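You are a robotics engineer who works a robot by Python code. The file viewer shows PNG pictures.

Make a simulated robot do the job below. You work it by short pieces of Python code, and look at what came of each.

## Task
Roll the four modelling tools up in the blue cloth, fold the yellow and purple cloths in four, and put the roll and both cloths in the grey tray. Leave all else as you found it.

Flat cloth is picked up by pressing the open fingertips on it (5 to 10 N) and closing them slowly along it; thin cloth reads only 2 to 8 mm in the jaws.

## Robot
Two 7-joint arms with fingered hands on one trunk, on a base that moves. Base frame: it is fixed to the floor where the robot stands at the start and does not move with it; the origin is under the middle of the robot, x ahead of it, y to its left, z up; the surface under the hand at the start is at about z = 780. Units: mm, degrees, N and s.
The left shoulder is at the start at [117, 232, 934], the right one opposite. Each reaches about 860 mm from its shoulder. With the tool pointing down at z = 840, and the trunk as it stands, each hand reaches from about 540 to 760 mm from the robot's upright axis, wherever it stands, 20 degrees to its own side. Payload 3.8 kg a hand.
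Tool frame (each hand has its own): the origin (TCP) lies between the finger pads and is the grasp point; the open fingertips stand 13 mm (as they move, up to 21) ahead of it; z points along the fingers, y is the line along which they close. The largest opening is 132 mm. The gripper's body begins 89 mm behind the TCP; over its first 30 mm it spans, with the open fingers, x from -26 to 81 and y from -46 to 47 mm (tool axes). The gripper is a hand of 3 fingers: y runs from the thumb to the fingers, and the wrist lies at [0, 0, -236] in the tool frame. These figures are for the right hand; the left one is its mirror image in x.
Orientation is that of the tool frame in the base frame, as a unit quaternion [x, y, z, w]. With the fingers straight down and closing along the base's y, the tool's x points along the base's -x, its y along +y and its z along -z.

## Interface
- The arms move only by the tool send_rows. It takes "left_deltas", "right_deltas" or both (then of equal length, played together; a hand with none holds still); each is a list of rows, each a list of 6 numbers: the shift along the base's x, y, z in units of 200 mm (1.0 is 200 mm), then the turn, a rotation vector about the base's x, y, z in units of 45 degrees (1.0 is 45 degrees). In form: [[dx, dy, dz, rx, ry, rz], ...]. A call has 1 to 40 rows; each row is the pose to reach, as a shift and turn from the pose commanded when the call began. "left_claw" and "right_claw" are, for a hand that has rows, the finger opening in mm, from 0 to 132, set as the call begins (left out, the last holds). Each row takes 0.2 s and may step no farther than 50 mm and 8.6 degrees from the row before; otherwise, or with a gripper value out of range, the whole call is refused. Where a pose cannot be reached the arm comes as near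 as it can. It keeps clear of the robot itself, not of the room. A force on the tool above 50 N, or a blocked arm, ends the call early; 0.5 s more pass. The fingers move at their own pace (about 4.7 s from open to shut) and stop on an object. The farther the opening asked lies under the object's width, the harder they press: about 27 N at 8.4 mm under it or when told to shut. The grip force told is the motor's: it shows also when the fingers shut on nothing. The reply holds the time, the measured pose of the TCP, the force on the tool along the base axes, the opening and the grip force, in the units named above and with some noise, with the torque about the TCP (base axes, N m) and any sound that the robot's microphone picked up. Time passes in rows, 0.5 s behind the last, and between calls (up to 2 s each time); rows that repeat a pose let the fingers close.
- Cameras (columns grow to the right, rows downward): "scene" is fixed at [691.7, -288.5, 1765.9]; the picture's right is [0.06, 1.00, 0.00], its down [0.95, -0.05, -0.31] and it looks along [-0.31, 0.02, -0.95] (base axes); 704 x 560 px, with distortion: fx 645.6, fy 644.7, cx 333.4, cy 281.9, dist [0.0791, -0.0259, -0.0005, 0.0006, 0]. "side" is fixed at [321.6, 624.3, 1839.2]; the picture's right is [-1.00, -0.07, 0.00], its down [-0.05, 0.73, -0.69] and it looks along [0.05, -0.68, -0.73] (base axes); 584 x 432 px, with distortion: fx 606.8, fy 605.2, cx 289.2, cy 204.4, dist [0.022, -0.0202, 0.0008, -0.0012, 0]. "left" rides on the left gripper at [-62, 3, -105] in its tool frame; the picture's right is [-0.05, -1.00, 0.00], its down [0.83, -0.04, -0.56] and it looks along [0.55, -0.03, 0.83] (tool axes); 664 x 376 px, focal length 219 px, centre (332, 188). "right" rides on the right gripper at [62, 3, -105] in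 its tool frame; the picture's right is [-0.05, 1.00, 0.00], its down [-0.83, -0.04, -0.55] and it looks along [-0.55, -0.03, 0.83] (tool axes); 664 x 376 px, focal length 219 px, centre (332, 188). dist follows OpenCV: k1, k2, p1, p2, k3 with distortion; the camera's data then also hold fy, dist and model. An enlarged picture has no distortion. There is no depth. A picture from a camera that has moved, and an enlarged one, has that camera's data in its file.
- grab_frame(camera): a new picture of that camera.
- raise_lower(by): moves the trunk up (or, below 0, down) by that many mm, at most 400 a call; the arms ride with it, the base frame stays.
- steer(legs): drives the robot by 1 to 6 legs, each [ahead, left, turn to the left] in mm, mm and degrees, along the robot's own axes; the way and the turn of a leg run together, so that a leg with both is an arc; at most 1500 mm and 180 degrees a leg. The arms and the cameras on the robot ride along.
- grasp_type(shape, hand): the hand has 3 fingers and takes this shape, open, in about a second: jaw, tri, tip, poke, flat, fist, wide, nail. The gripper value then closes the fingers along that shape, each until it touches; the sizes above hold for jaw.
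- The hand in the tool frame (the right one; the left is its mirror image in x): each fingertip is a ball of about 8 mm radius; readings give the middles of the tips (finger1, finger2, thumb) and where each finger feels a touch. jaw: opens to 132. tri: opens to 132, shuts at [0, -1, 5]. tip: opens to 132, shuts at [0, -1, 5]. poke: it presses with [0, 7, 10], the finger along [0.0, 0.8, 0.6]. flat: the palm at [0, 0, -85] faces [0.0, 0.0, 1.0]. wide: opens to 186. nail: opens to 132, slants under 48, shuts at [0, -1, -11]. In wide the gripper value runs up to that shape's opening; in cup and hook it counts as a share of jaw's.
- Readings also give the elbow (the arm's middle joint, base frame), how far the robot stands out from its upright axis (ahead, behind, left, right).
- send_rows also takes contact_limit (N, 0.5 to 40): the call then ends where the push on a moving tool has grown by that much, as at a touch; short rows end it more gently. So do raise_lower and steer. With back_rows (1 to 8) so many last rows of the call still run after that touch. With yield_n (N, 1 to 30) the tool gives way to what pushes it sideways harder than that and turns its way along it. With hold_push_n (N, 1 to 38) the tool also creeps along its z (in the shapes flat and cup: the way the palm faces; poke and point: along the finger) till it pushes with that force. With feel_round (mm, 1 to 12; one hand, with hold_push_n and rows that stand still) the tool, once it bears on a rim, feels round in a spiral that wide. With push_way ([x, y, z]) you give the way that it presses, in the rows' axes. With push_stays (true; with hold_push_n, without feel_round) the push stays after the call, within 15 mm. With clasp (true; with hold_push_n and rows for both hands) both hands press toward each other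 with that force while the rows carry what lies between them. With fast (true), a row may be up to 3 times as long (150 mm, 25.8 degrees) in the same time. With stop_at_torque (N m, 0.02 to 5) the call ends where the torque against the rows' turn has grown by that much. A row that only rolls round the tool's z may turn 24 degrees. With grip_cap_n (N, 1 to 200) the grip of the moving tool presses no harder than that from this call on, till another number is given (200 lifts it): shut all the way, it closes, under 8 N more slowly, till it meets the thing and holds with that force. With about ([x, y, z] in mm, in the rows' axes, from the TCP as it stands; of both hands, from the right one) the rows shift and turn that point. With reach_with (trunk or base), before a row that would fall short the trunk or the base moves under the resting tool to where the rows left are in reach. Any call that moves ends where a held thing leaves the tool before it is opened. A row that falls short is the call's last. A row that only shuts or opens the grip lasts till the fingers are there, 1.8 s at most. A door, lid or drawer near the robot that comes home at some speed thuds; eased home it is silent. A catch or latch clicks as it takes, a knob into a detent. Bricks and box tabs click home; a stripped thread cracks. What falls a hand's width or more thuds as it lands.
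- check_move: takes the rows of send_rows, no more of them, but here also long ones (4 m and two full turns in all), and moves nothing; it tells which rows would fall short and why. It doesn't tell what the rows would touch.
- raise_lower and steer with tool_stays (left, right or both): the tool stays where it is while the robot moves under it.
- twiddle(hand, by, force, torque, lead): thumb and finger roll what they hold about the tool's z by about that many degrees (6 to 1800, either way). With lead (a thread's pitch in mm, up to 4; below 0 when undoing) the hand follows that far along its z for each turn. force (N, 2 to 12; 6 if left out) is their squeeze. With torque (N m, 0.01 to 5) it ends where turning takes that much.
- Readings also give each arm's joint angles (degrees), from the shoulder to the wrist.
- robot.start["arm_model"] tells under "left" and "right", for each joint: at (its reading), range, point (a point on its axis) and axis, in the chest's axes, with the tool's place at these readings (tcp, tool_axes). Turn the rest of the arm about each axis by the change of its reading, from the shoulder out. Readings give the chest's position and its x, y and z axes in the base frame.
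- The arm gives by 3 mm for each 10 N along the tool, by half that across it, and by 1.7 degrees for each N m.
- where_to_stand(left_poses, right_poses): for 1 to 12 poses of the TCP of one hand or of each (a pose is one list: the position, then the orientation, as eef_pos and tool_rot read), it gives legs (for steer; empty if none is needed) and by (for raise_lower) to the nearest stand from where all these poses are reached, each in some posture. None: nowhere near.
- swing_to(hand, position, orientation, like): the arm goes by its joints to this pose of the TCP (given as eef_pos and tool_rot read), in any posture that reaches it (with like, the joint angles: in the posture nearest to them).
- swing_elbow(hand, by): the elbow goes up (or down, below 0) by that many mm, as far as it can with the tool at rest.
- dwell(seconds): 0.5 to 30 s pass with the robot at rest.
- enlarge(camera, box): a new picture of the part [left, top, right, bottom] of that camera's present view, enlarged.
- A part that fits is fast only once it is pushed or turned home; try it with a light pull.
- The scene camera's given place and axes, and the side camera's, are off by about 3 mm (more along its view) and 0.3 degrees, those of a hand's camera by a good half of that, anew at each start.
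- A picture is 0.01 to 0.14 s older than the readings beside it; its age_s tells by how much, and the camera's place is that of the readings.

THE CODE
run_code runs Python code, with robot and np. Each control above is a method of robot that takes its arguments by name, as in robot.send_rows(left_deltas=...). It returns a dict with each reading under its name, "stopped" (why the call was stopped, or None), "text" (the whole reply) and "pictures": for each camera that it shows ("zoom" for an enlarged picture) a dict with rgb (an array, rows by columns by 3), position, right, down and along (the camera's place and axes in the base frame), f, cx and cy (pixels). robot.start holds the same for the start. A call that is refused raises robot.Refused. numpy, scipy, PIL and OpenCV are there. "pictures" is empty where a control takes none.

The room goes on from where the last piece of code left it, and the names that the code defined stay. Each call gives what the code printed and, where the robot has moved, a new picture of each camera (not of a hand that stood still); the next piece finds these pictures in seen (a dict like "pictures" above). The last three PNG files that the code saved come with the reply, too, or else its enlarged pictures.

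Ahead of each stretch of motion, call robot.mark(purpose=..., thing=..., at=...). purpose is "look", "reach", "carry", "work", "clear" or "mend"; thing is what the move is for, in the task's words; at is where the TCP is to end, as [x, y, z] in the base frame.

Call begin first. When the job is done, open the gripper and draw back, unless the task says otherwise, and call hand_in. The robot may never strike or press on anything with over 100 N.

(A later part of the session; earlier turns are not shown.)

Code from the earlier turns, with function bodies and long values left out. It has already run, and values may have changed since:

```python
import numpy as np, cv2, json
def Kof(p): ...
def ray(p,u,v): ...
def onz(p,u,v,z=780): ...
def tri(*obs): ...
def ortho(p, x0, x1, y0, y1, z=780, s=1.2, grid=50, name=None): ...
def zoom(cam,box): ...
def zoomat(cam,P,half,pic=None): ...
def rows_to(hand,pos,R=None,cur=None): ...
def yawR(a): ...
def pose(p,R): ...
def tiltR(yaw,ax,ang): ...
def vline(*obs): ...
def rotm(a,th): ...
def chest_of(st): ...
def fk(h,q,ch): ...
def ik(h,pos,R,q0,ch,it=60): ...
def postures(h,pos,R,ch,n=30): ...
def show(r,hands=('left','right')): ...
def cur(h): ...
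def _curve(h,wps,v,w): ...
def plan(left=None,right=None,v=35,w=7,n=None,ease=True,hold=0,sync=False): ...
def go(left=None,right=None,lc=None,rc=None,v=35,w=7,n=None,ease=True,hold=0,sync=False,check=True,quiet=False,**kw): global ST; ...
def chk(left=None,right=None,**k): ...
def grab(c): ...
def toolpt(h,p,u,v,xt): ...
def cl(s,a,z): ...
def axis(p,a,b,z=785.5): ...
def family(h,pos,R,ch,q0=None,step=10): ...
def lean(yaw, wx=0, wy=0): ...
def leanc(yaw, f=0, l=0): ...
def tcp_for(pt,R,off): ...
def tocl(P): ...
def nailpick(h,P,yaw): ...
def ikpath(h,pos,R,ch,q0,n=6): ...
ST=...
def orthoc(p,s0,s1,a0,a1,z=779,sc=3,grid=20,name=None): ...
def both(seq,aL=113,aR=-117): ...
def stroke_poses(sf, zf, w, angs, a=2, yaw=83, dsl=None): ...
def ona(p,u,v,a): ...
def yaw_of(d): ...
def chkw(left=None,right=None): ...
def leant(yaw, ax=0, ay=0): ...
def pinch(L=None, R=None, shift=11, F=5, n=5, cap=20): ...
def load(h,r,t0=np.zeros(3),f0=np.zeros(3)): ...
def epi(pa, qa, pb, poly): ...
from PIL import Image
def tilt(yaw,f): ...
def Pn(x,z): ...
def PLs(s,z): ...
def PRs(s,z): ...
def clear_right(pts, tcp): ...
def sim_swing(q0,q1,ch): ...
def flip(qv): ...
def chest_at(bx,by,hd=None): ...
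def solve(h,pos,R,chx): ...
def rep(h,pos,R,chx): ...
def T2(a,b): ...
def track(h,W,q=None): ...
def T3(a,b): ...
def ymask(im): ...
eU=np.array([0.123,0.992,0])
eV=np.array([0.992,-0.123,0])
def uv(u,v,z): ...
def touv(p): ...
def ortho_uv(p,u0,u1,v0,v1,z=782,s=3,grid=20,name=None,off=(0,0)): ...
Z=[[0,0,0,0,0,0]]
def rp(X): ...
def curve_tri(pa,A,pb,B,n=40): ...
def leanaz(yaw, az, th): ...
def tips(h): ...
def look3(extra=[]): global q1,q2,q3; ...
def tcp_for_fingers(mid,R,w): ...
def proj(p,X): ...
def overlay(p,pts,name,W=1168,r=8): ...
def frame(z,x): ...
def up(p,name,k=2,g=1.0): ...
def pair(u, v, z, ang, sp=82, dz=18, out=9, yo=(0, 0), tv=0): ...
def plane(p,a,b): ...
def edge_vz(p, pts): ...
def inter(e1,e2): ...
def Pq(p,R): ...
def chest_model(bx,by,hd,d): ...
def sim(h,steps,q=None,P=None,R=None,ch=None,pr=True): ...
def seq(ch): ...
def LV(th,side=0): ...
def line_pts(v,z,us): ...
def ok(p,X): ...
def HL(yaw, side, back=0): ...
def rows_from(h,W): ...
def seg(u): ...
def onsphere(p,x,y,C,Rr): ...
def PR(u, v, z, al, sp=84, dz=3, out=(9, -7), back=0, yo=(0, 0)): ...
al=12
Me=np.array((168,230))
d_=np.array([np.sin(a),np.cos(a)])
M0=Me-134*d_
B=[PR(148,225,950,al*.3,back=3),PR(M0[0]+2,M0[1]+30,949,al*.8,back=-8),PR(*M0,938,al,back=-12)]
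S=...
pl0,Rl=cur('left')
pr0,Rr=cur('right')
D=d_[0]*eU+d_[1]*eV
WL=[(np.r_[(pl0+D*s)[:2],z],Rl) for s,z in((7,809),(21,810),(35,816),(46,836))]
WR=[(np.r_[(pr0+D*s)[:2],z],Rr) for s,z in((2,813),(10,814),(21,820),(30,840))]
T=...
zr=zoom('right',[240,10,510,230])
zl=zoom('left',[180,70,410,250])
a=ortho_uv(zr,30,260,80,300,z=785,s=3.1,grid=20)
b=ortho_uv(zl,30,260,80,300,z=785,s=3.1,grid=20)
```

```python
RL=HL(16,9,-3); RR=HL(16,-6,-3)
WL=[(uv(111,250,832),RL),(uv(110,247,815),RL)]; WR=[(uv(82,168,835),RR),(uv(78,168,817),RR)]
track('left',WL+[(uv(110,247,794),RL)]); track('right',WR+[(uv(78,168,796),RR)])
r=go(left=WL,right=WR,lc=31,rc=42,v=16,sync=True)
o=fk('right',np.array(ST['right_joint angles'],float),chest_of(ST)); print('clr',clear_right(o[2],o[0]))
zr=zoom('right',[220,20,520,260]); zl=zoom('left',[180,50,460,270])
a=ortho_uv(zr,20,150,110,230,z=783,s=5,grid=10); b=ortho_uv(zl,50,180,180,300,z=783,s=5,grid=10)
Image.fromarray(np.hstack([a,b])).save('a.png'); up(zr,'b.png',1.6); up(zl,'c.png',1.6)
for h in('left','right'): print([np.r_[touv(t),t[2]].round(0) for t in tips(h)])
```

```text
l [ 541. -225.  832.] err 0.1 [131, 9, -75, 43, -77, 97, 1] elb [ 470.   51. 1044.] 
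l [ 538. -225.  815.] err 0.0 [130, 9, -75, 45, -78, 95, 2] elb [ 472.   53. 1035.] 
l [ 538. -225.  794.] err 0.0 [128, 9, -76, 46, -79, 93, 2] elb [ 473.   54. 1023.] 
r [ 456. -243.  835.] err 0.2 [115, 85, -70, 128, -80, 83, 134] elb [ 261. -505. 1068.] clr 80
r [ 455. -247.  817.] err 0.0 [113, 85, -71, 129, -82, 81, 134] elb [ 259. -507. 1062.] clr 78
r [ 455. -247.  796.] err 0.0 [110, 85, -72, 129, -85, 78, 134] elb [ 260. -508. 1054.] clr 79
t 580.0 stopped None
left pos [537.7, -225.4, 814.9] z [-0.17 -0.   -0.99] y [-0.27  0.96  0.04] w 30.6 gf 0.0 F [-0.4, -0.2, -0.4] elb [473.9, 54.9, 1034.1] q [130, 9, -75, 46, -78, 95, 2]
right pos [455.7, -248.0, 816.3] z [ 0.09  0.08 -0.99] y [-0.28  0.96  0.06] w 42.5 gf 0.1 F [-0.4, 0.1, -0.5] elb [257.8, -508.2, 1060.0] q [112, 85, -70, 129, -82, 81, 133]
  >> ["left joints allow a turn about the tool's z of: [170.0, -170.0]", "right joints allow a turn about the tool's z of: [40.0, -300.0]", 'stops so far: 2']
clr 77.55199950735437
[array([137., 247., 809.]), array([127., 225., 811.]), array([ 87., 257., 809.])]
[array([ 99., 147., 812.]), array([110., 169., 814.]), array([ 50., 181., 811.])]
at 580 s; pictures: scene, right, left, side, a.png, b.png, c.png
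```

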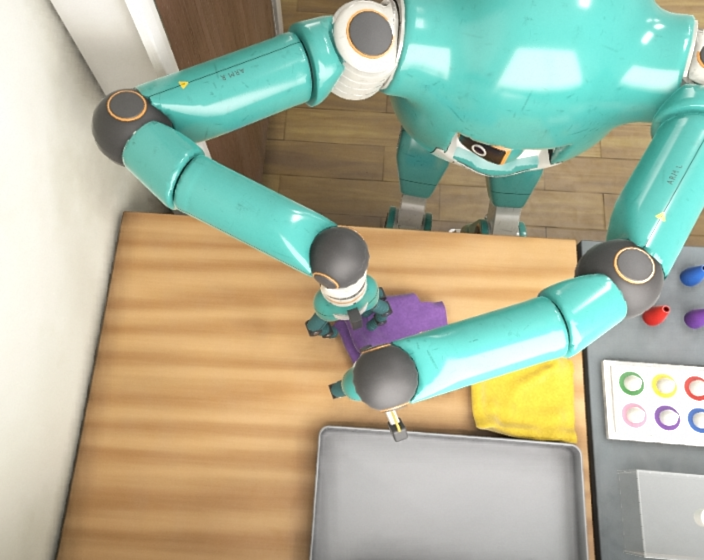

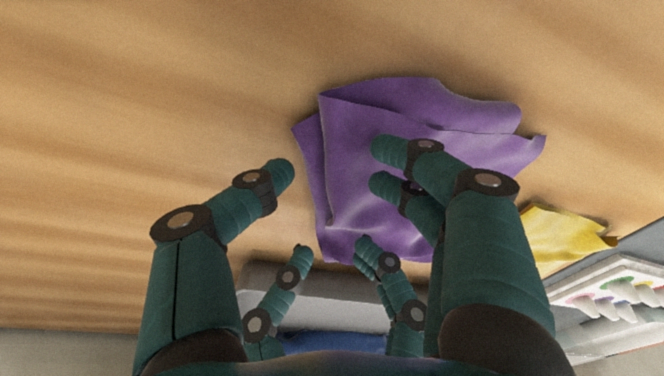

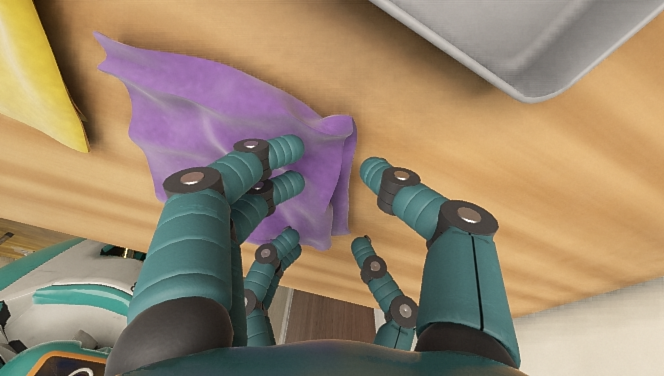

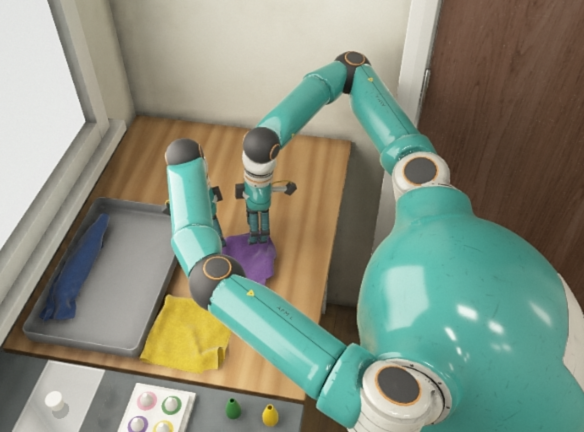

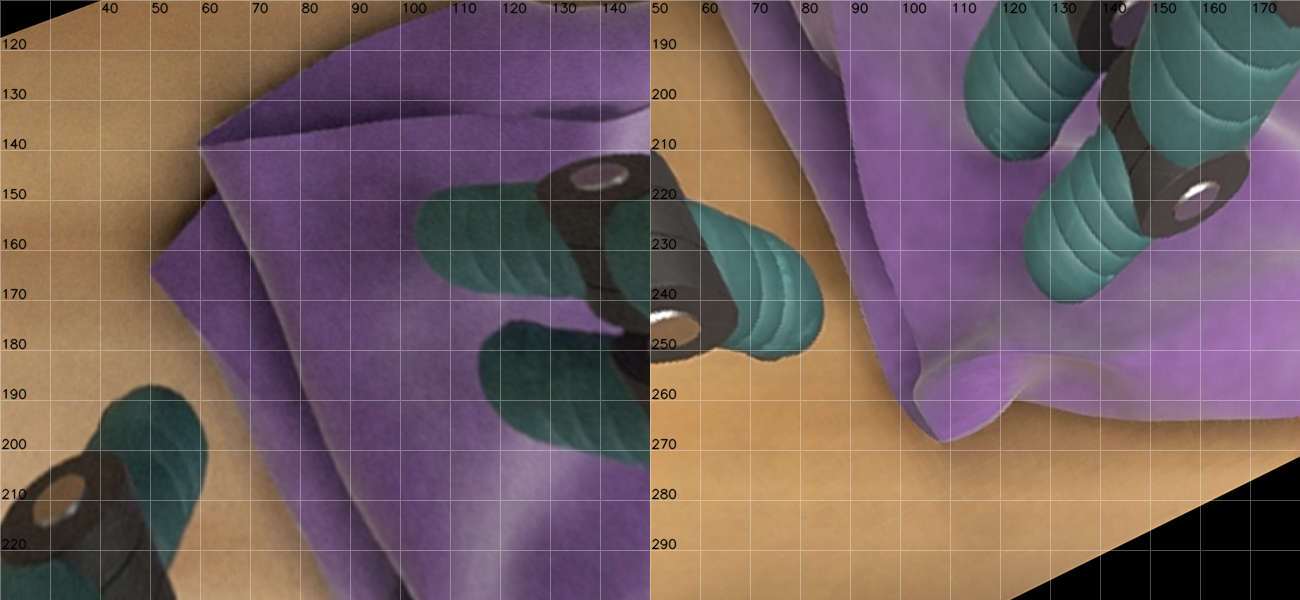

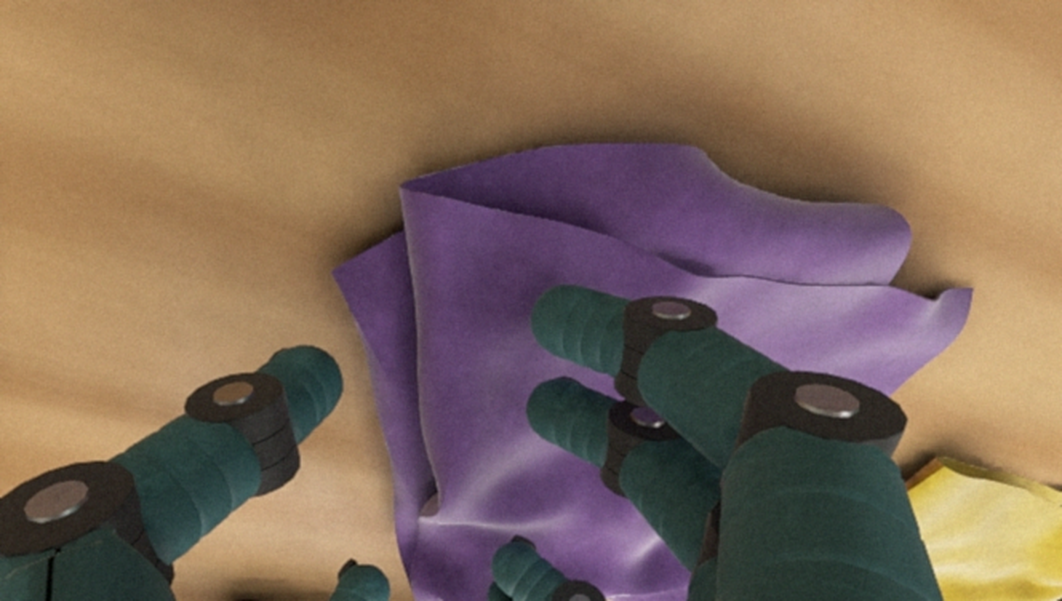

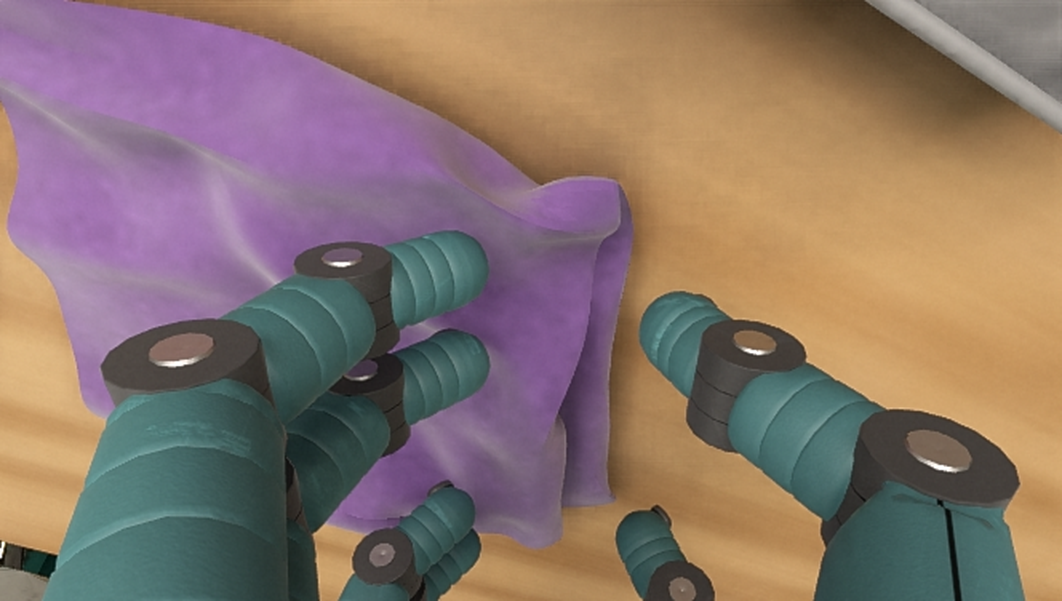

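```python
r=go(left=[uv(110,247,803)],right=[uv(78,168,803)],v=12,quiet=True)
r=go(left=[uv(110,247,798)],right=[uv(78,168,798)],n=1,hold=3,hold_push_n=5)
r=robot.send_rows(left_deltas=Z*10,right_deltas=Z*10,left_claw=0,right_claw=0,grip_cap_n=20,hold_push_n=5); ST.update(r); show(r)
print(ST['left_fingertips'],ST['right_fingertips'])
up(zoom('left',[200,60,440,270]),'a.png',1.7); up(zoom('right',[230,30,490,270]),'b.png',1.7)
```

```text
t 582.2 stopped None
left pos [535.9, -224.7, 793.3] z [-0.17  0.   -0.99] y [-0.27  0.96  0.05] w 31.0 gf 0.1 F [0.0, -0.1, 6.2] elb [475.1, 56.0, 1022.1] q [128, 9, -76, 47, -79, 93, 2]
right pos [455.4, -247.1, 796.0] z [ 0.09  0.08 -0.99] y [-0.28  0.96  0.05] w 41.4 gf 0.0 F [-1.2, -0.2, 7.1] elb [261.0, -508.1, 1051.1] q [109, 84, -71, 130, -86, 79, 134]
  >> ["left joints allow a turn about the tool's z of: [170.0, -170.0]", "right joints allow a turn about the tool's z of: [30.0, -300.0]", 'stops so far: 2']
t 586.6 stopped None
left pos [536.2, -225.1, 793.1] z [-0.16 -0.   -0.99] y [-0.27  0.96  0.04] w 0.0 gf 19.5 F [-0.1, -0.5, 5.6] elb [475.8, 57.0, 1021.8] q [128, 9, -76, 47, -79, 93, 2]
right pos [455.9, -246.3, 796.2] z [ 0.09  0.09 -0.99] y [-0.28  0.96  0.06] w 0.0 gf 20.0 F [-0.4, 1.8, 6.0] elb [260.1, -509.0, 1051.1] q [109, 84, -71, 129, -85, 79, 134]
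[[-12.2, 4.1, 2.8], [11.9, 5.3, 7.2], [0.0, -5.0, 3.7]] [[11.9, 5.8, 3.7], [-11.7, 3.8, 5.9], [0.3, -8.5, 5.5]]
at 587 s; pictures: scene, right, left, side, a.png, b.png
```

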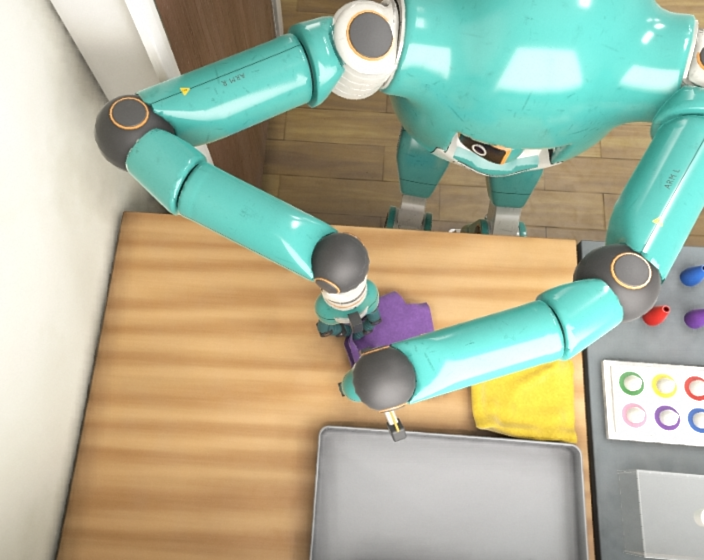

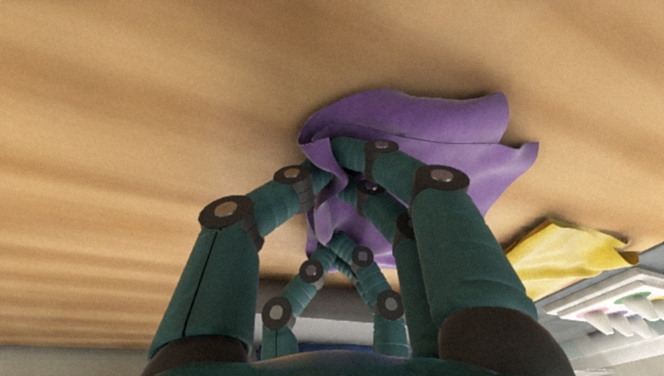

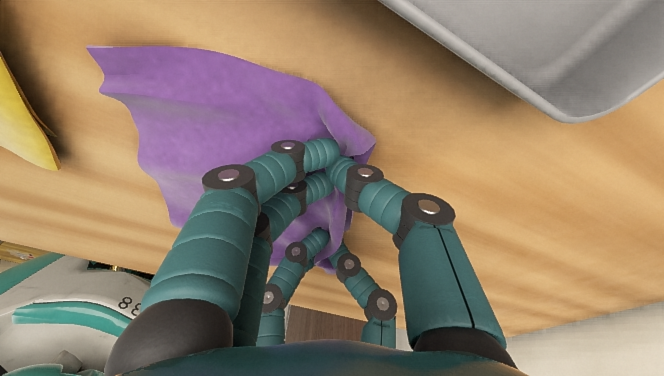

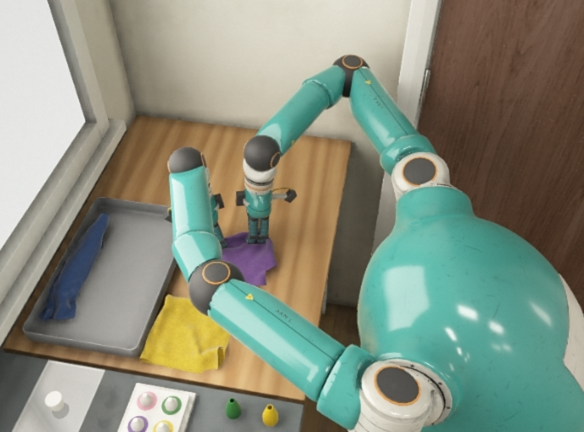

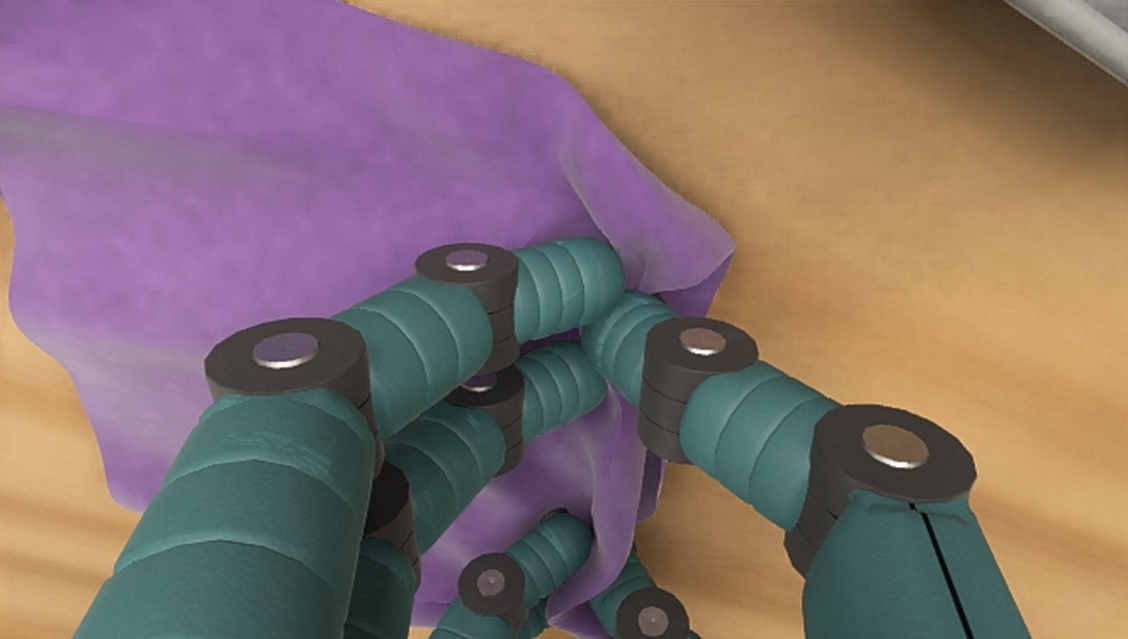

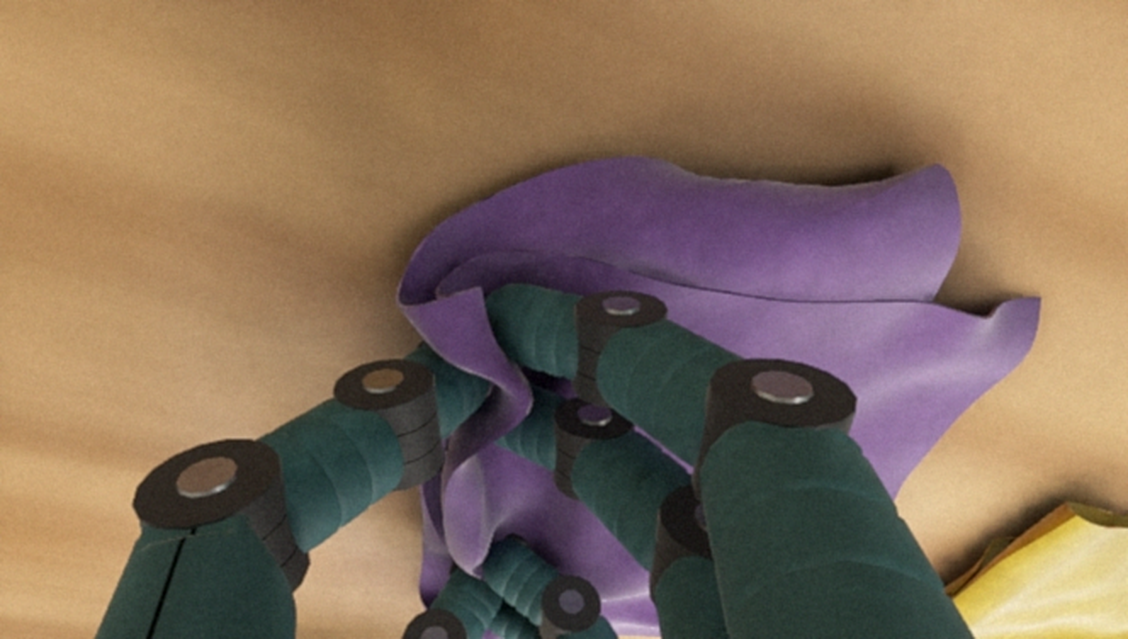

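```python
r=go(left=[uv(110,247,797),uv(112,248,806),uv(112,248,826)],right=[uv(79,168,800),uv(80,169,808),uv(81,170,820)],v=10,sync=True)
print(ST['left_fingertips'],ST['right_fingertips'])
zr=zoom('right',[200,20,540,290]); zl=zoom('left',[80,30,440,290])
up(zl,'a.png',1.7); up(zr,'b.png',1.7); up(zoom('scene',[310,280,450,400]),'c.png',1.5)
```

```text
t 587.9 stopped None
left pos [538.6, -223.7, 824.1] z [-0.16 -0.   -0.99] y [-0.27  0.96  0.04] w 0.0 gf 19.6 F [-0.7, -0.3, -0.5] elb [474.0, 56.1, 1039.0] q [130, 10, -75, 46, -77, 96, 2]
right pos [457.2, -244.9, 818.4] z [ 0.09  0.08 -0.99] y [-0.28  0.96  0.06] w 0.0 gf 19.7 F [0.0, 0.4, -0.6] elb [260.9, -507.2, 1058.0] q [111, 85, -69, 129, -82, 81, 134]
  >> ["left joints allow a turn about the tool's z of: [170.0, -170.0]", "right joints allow a turn about the tool's z of: [30.0, -300.0]", 'stops so far: 2']
[[-11.9, 0.0, 1.6], [11.7, 5.7, 6.2], [-0.4, -2.5, 4.4]] [[11.9, 5.8, 3.7], [-11.7, 3.8, 5.9], [0.4, -8.4, 4.3]]
at 588 s; pictures: scene, right, left, side, a.png, b.png, c.png
```

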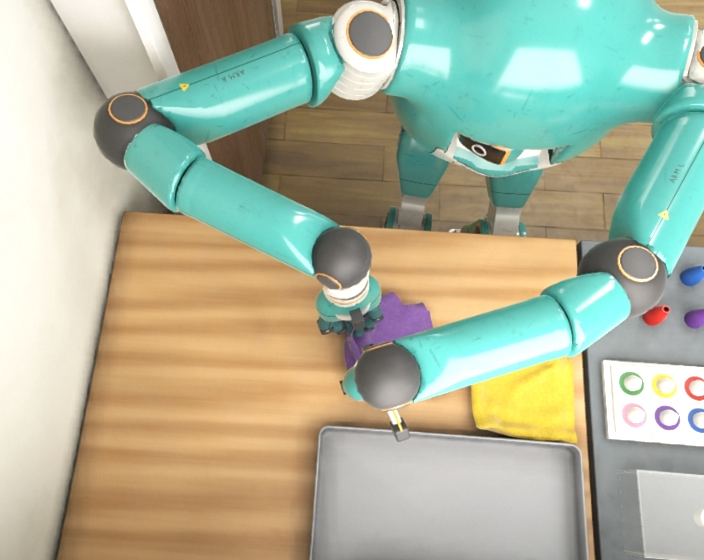

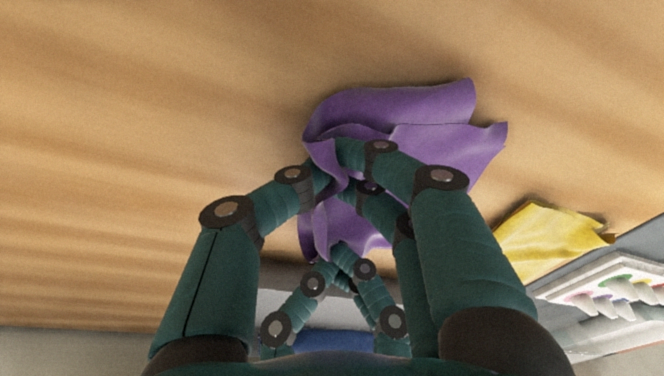

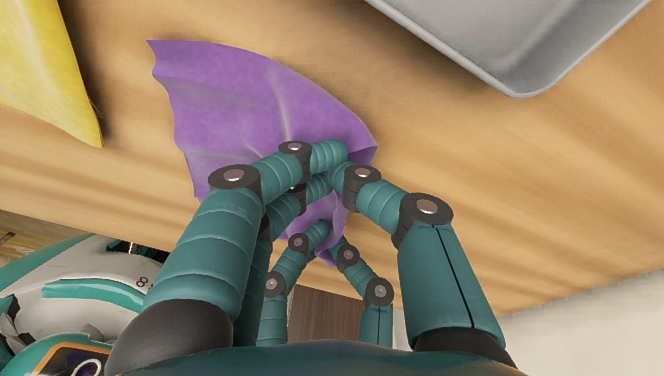

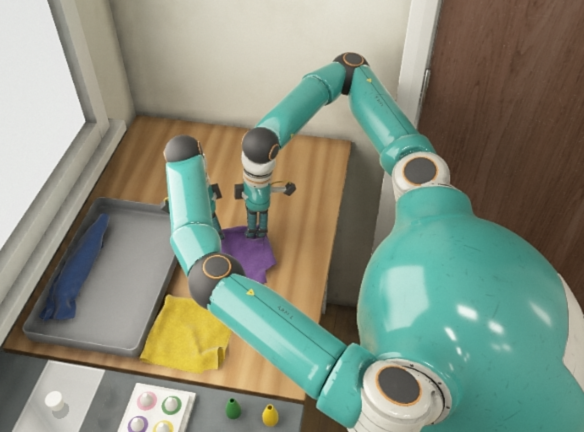

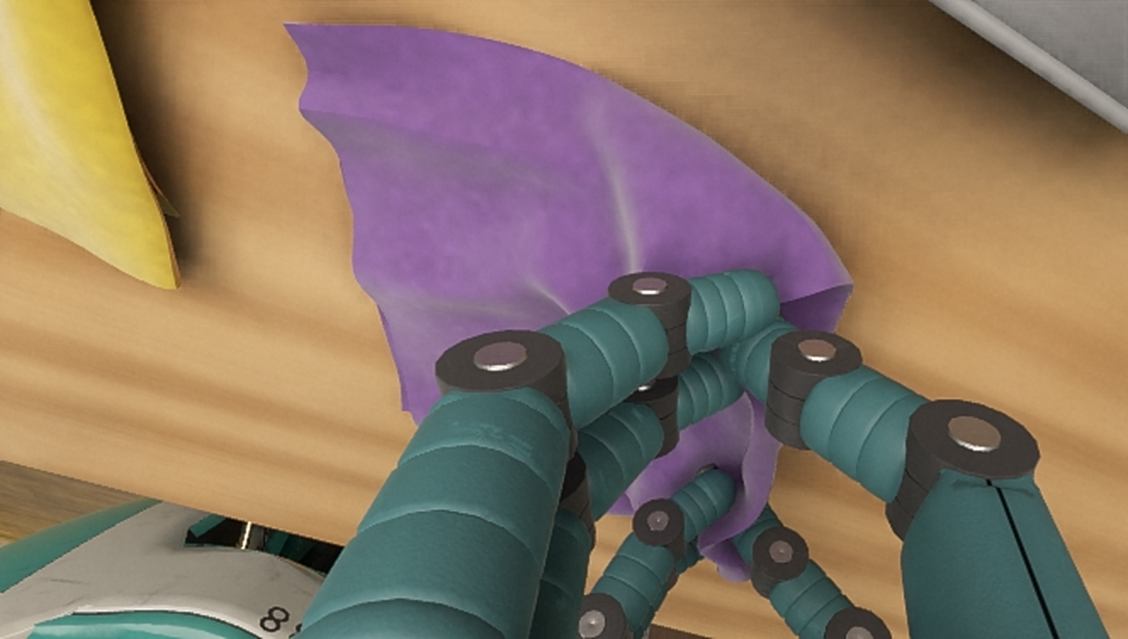

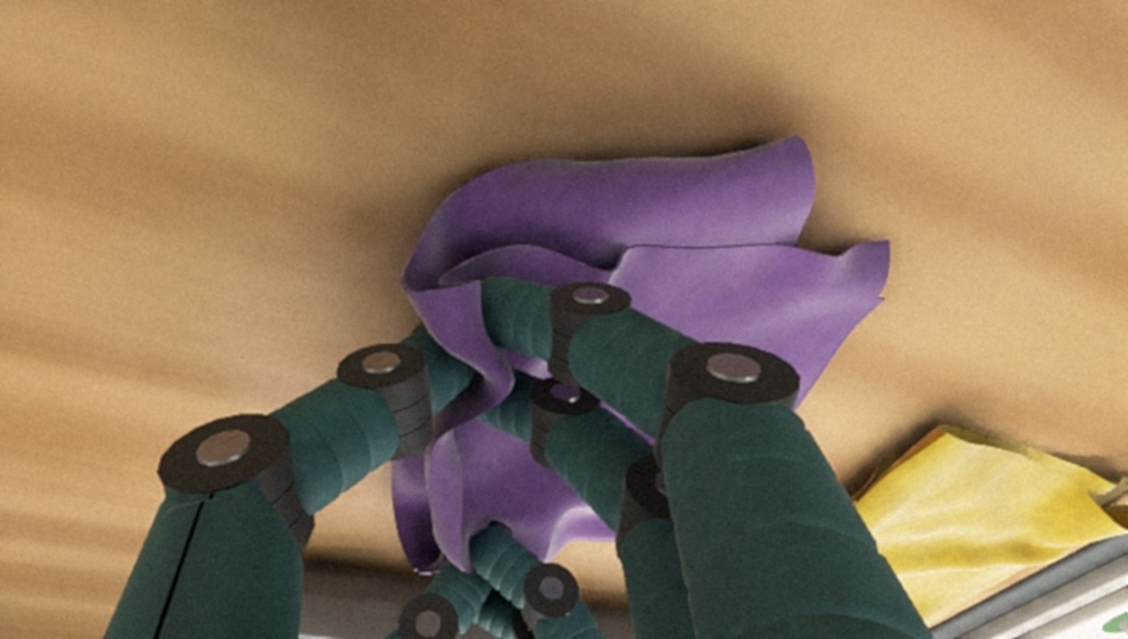

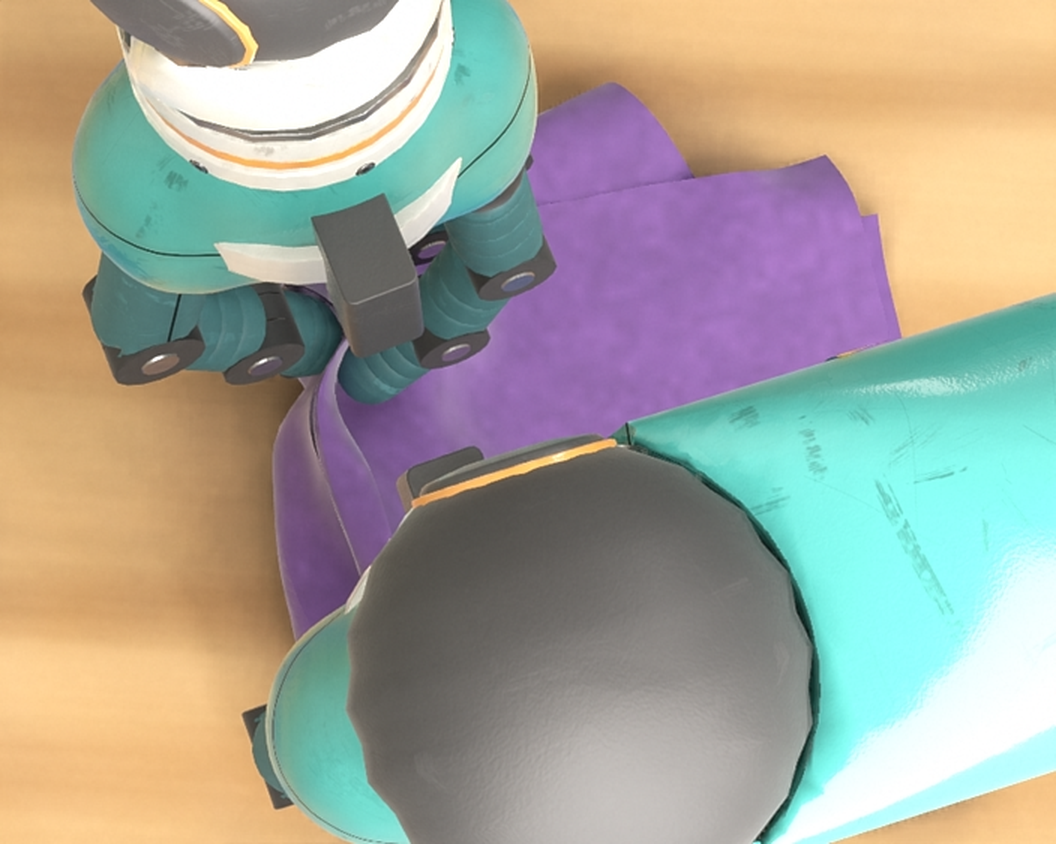

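```python
up(zoom('right',[285,110,375,200]),'a.png',1.8); up(zoom('right',[280,180,370,280]),'b.png',1.8); up(zoom('scene',[332,312,372,372]),'c.png',1.4)
```

```text
at 588 s; pictures: a.png, b.png, c.png
```

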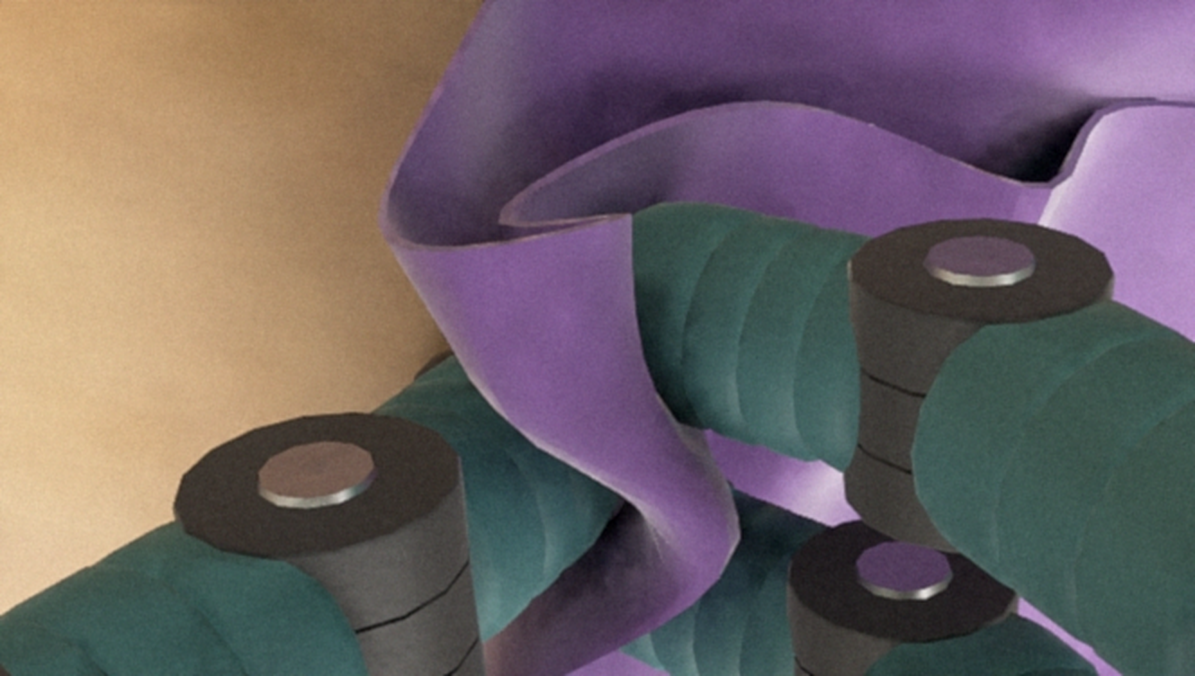

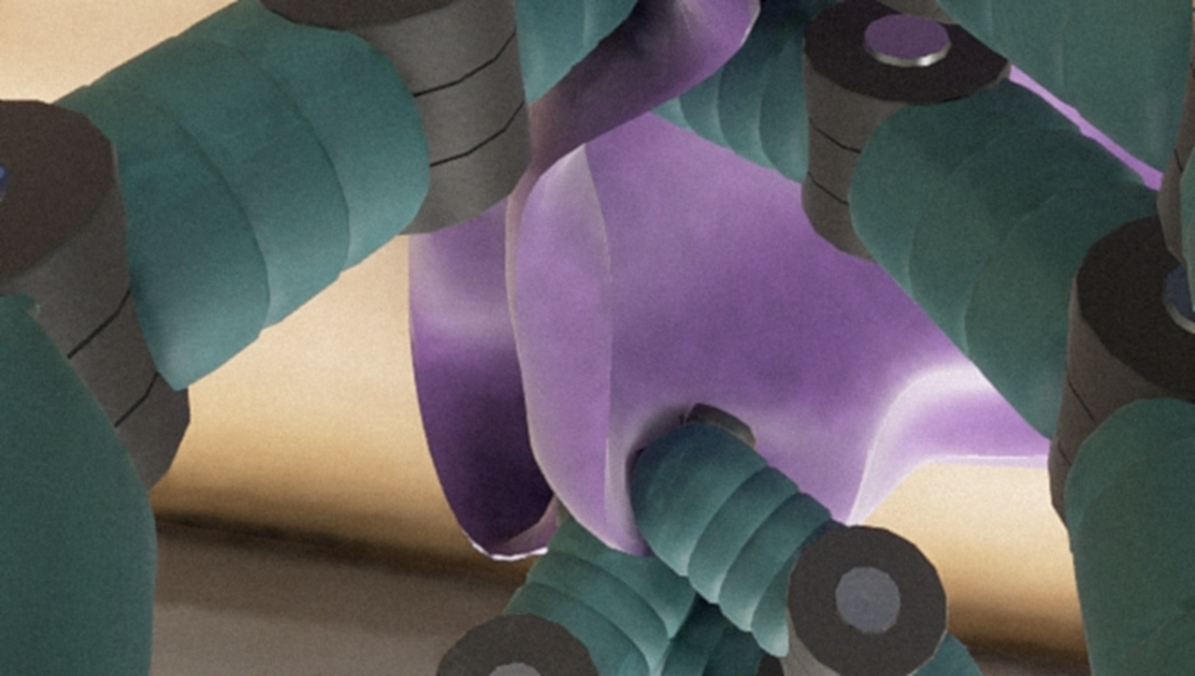

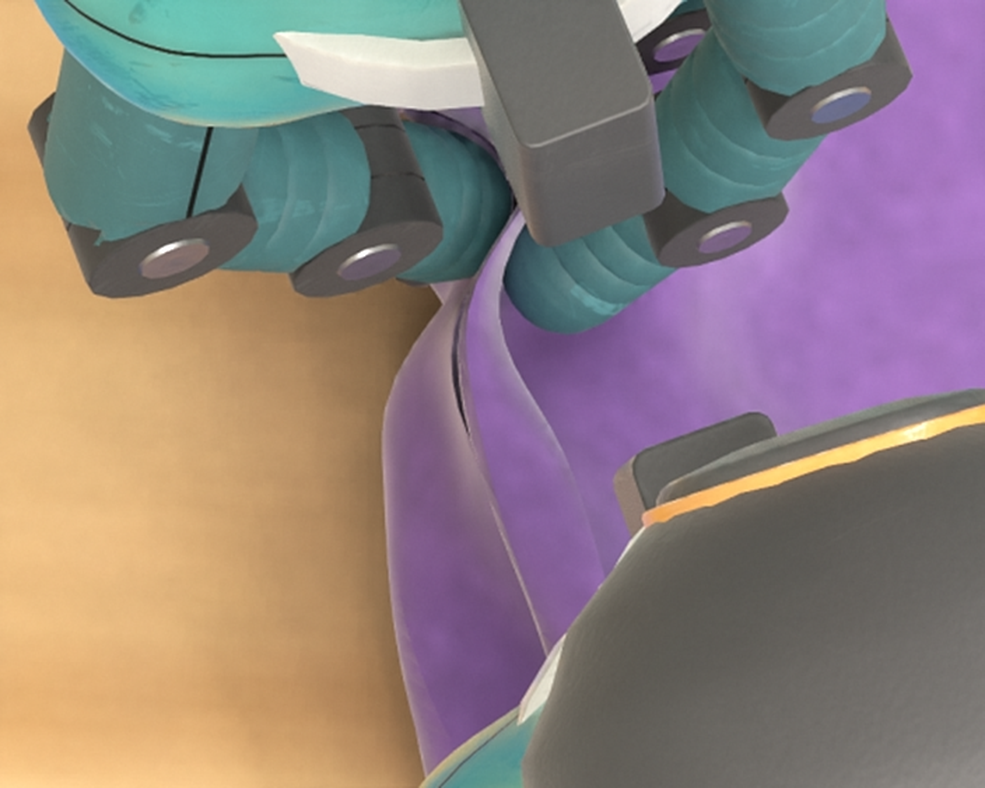

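```python
r=go(left=[uv(112,248,829)],lc=46,n=1,hold=6)
zl=zoom('left',[200,60,440,270]); up(zl,'b.png',1.7)
a=ortho_uv(zl,50,180,180,300,z=783,s=5,grid=10); b=ortho_uv(zl,50,180,180,300,z=793,s=5,grid=10)
Image.fromarray(np.hstack([a,b])).save('a.png')
zr=zoom('right',[270,180,420,290]); up(zr,'c.png',1.7)
for h in('left','right'): print([np.r_[touv(t),t[2]].round(0) for t in tips(h)])
```

```text
t 589.6 stopped None
left pos [539.2, -223.3, 828.9] z [-0.17  0.   -0.99] y [-0.27  0.96  0.05] w 46.1 gf 0.0 F [-0.6, -0.1, -0.5] elb [473.9, 56.0, 1042.1] q [131, 10, -75, 46, -77, 96, 2]
  >> ["left joints allow a turn about the tool's z of: [170.0, -170.0]", 'stops so far: 2']
[array([144., 246., 823.]), array([136., 224., 828.]), array([ 83., 261., 823.])]
[array([ 81., 157., 813.]), array([ 89., 179., 814.]), array([ 73., 173., 813.])]
at 590 s; pictures: scene, left, side, b.png, a.png, c.png
```

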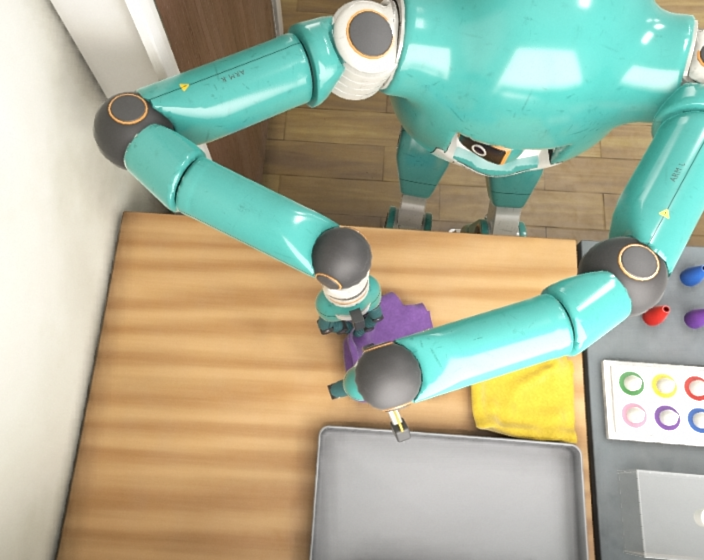

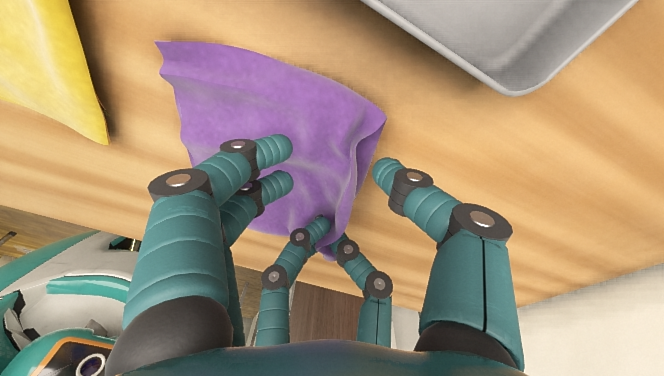

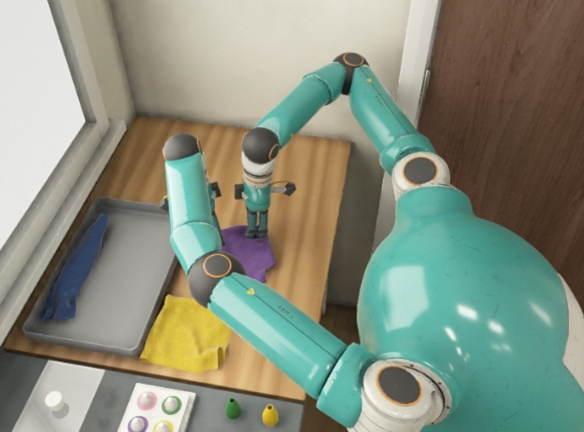

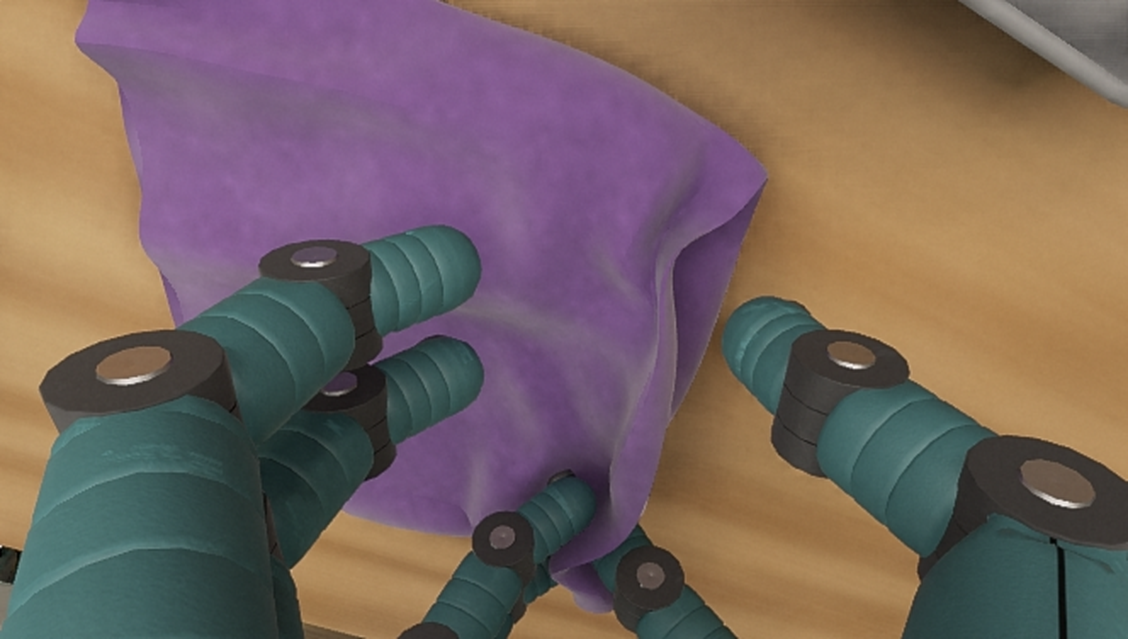

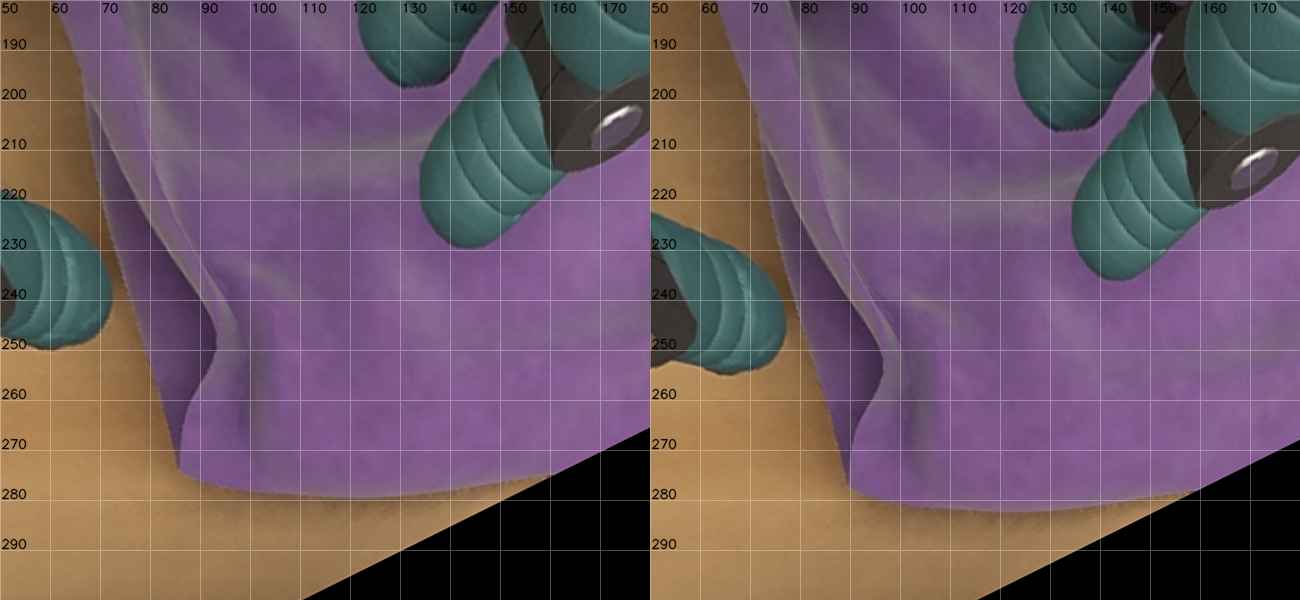

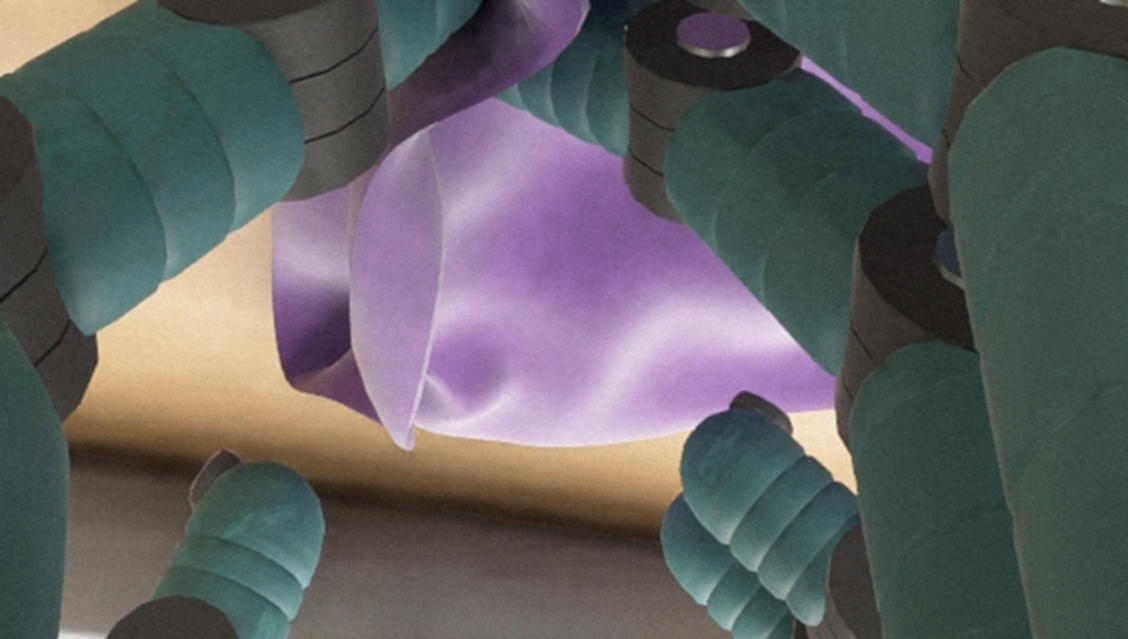

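```python
r=go(left=[uv(107,249,812),uv(106,249,802)],right=[uv(80,169,811),uv(79,168,805)],lc=42,v=10,quiet=True)
r=go(left=[uv(106,249,797)],n=1,hold=3,hold_push_n=6)
r=robot.send_rows(left_deltas=Z*10,left_claw=0,grip_cap_n=20,hold_push_n=6); ST.update(r); show(r)
print(ST['left_fingertips'],ST['right_fingertips'])
up(zoom('left',[220,70,440,270]),'a.png',1.7); up(zoom('right',[270,170,420,290]),'b.png',1.7)
```

```text
t 591.8 stopped None
left pos [538.4, -229.5, 793.3] z [-0.16 -0.   -0.99] y [-0.27  0.96  0.04] w 41.4 gf 0.1 F [-0.7, 0.2, 7.8] elb [471.2, 49.9, 1021.9] q [128, 8, -76, 44, -79, 93, 1]
  >> ["left joints allow a turn about the tool's z of: [170.0, -170.0]", 'stops so far: 2']
t 596.0 stopped None
left pos [538.7, -229.0, 793.6] z [-0.16 -0.   -0.99] y [-0.27  0.96  0.04] w 0.0 gf 19.8 F [0.2, -0.3, 5.8] elb [470.9, 50.0, 1023.0] q [128, 8, -76, 44, -79, 93, 1]
right pos [454.6, -246.3, 805.1] z [ 0.09  0.08 -0.99] y [-0.28  0.96  0.06] w 0.0 gf 20.3 F [-0.3, 0.4, -0.3] elb [260.0, -509.1, 1053.0] q [110, 85, -69, 129, -84, 80, 134]
[[-12.1, 11.9, 4.2], [11.8, 8.4, 6.0], [0.1, -5.0, 4.6]] [[11.9, 5.8, 3.7], [-11.7, 3.8, 5.9], [0.4, -8.4, 4.3]]
at 596 s; pictures: scene, right, left, side, a.png, b.png
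```

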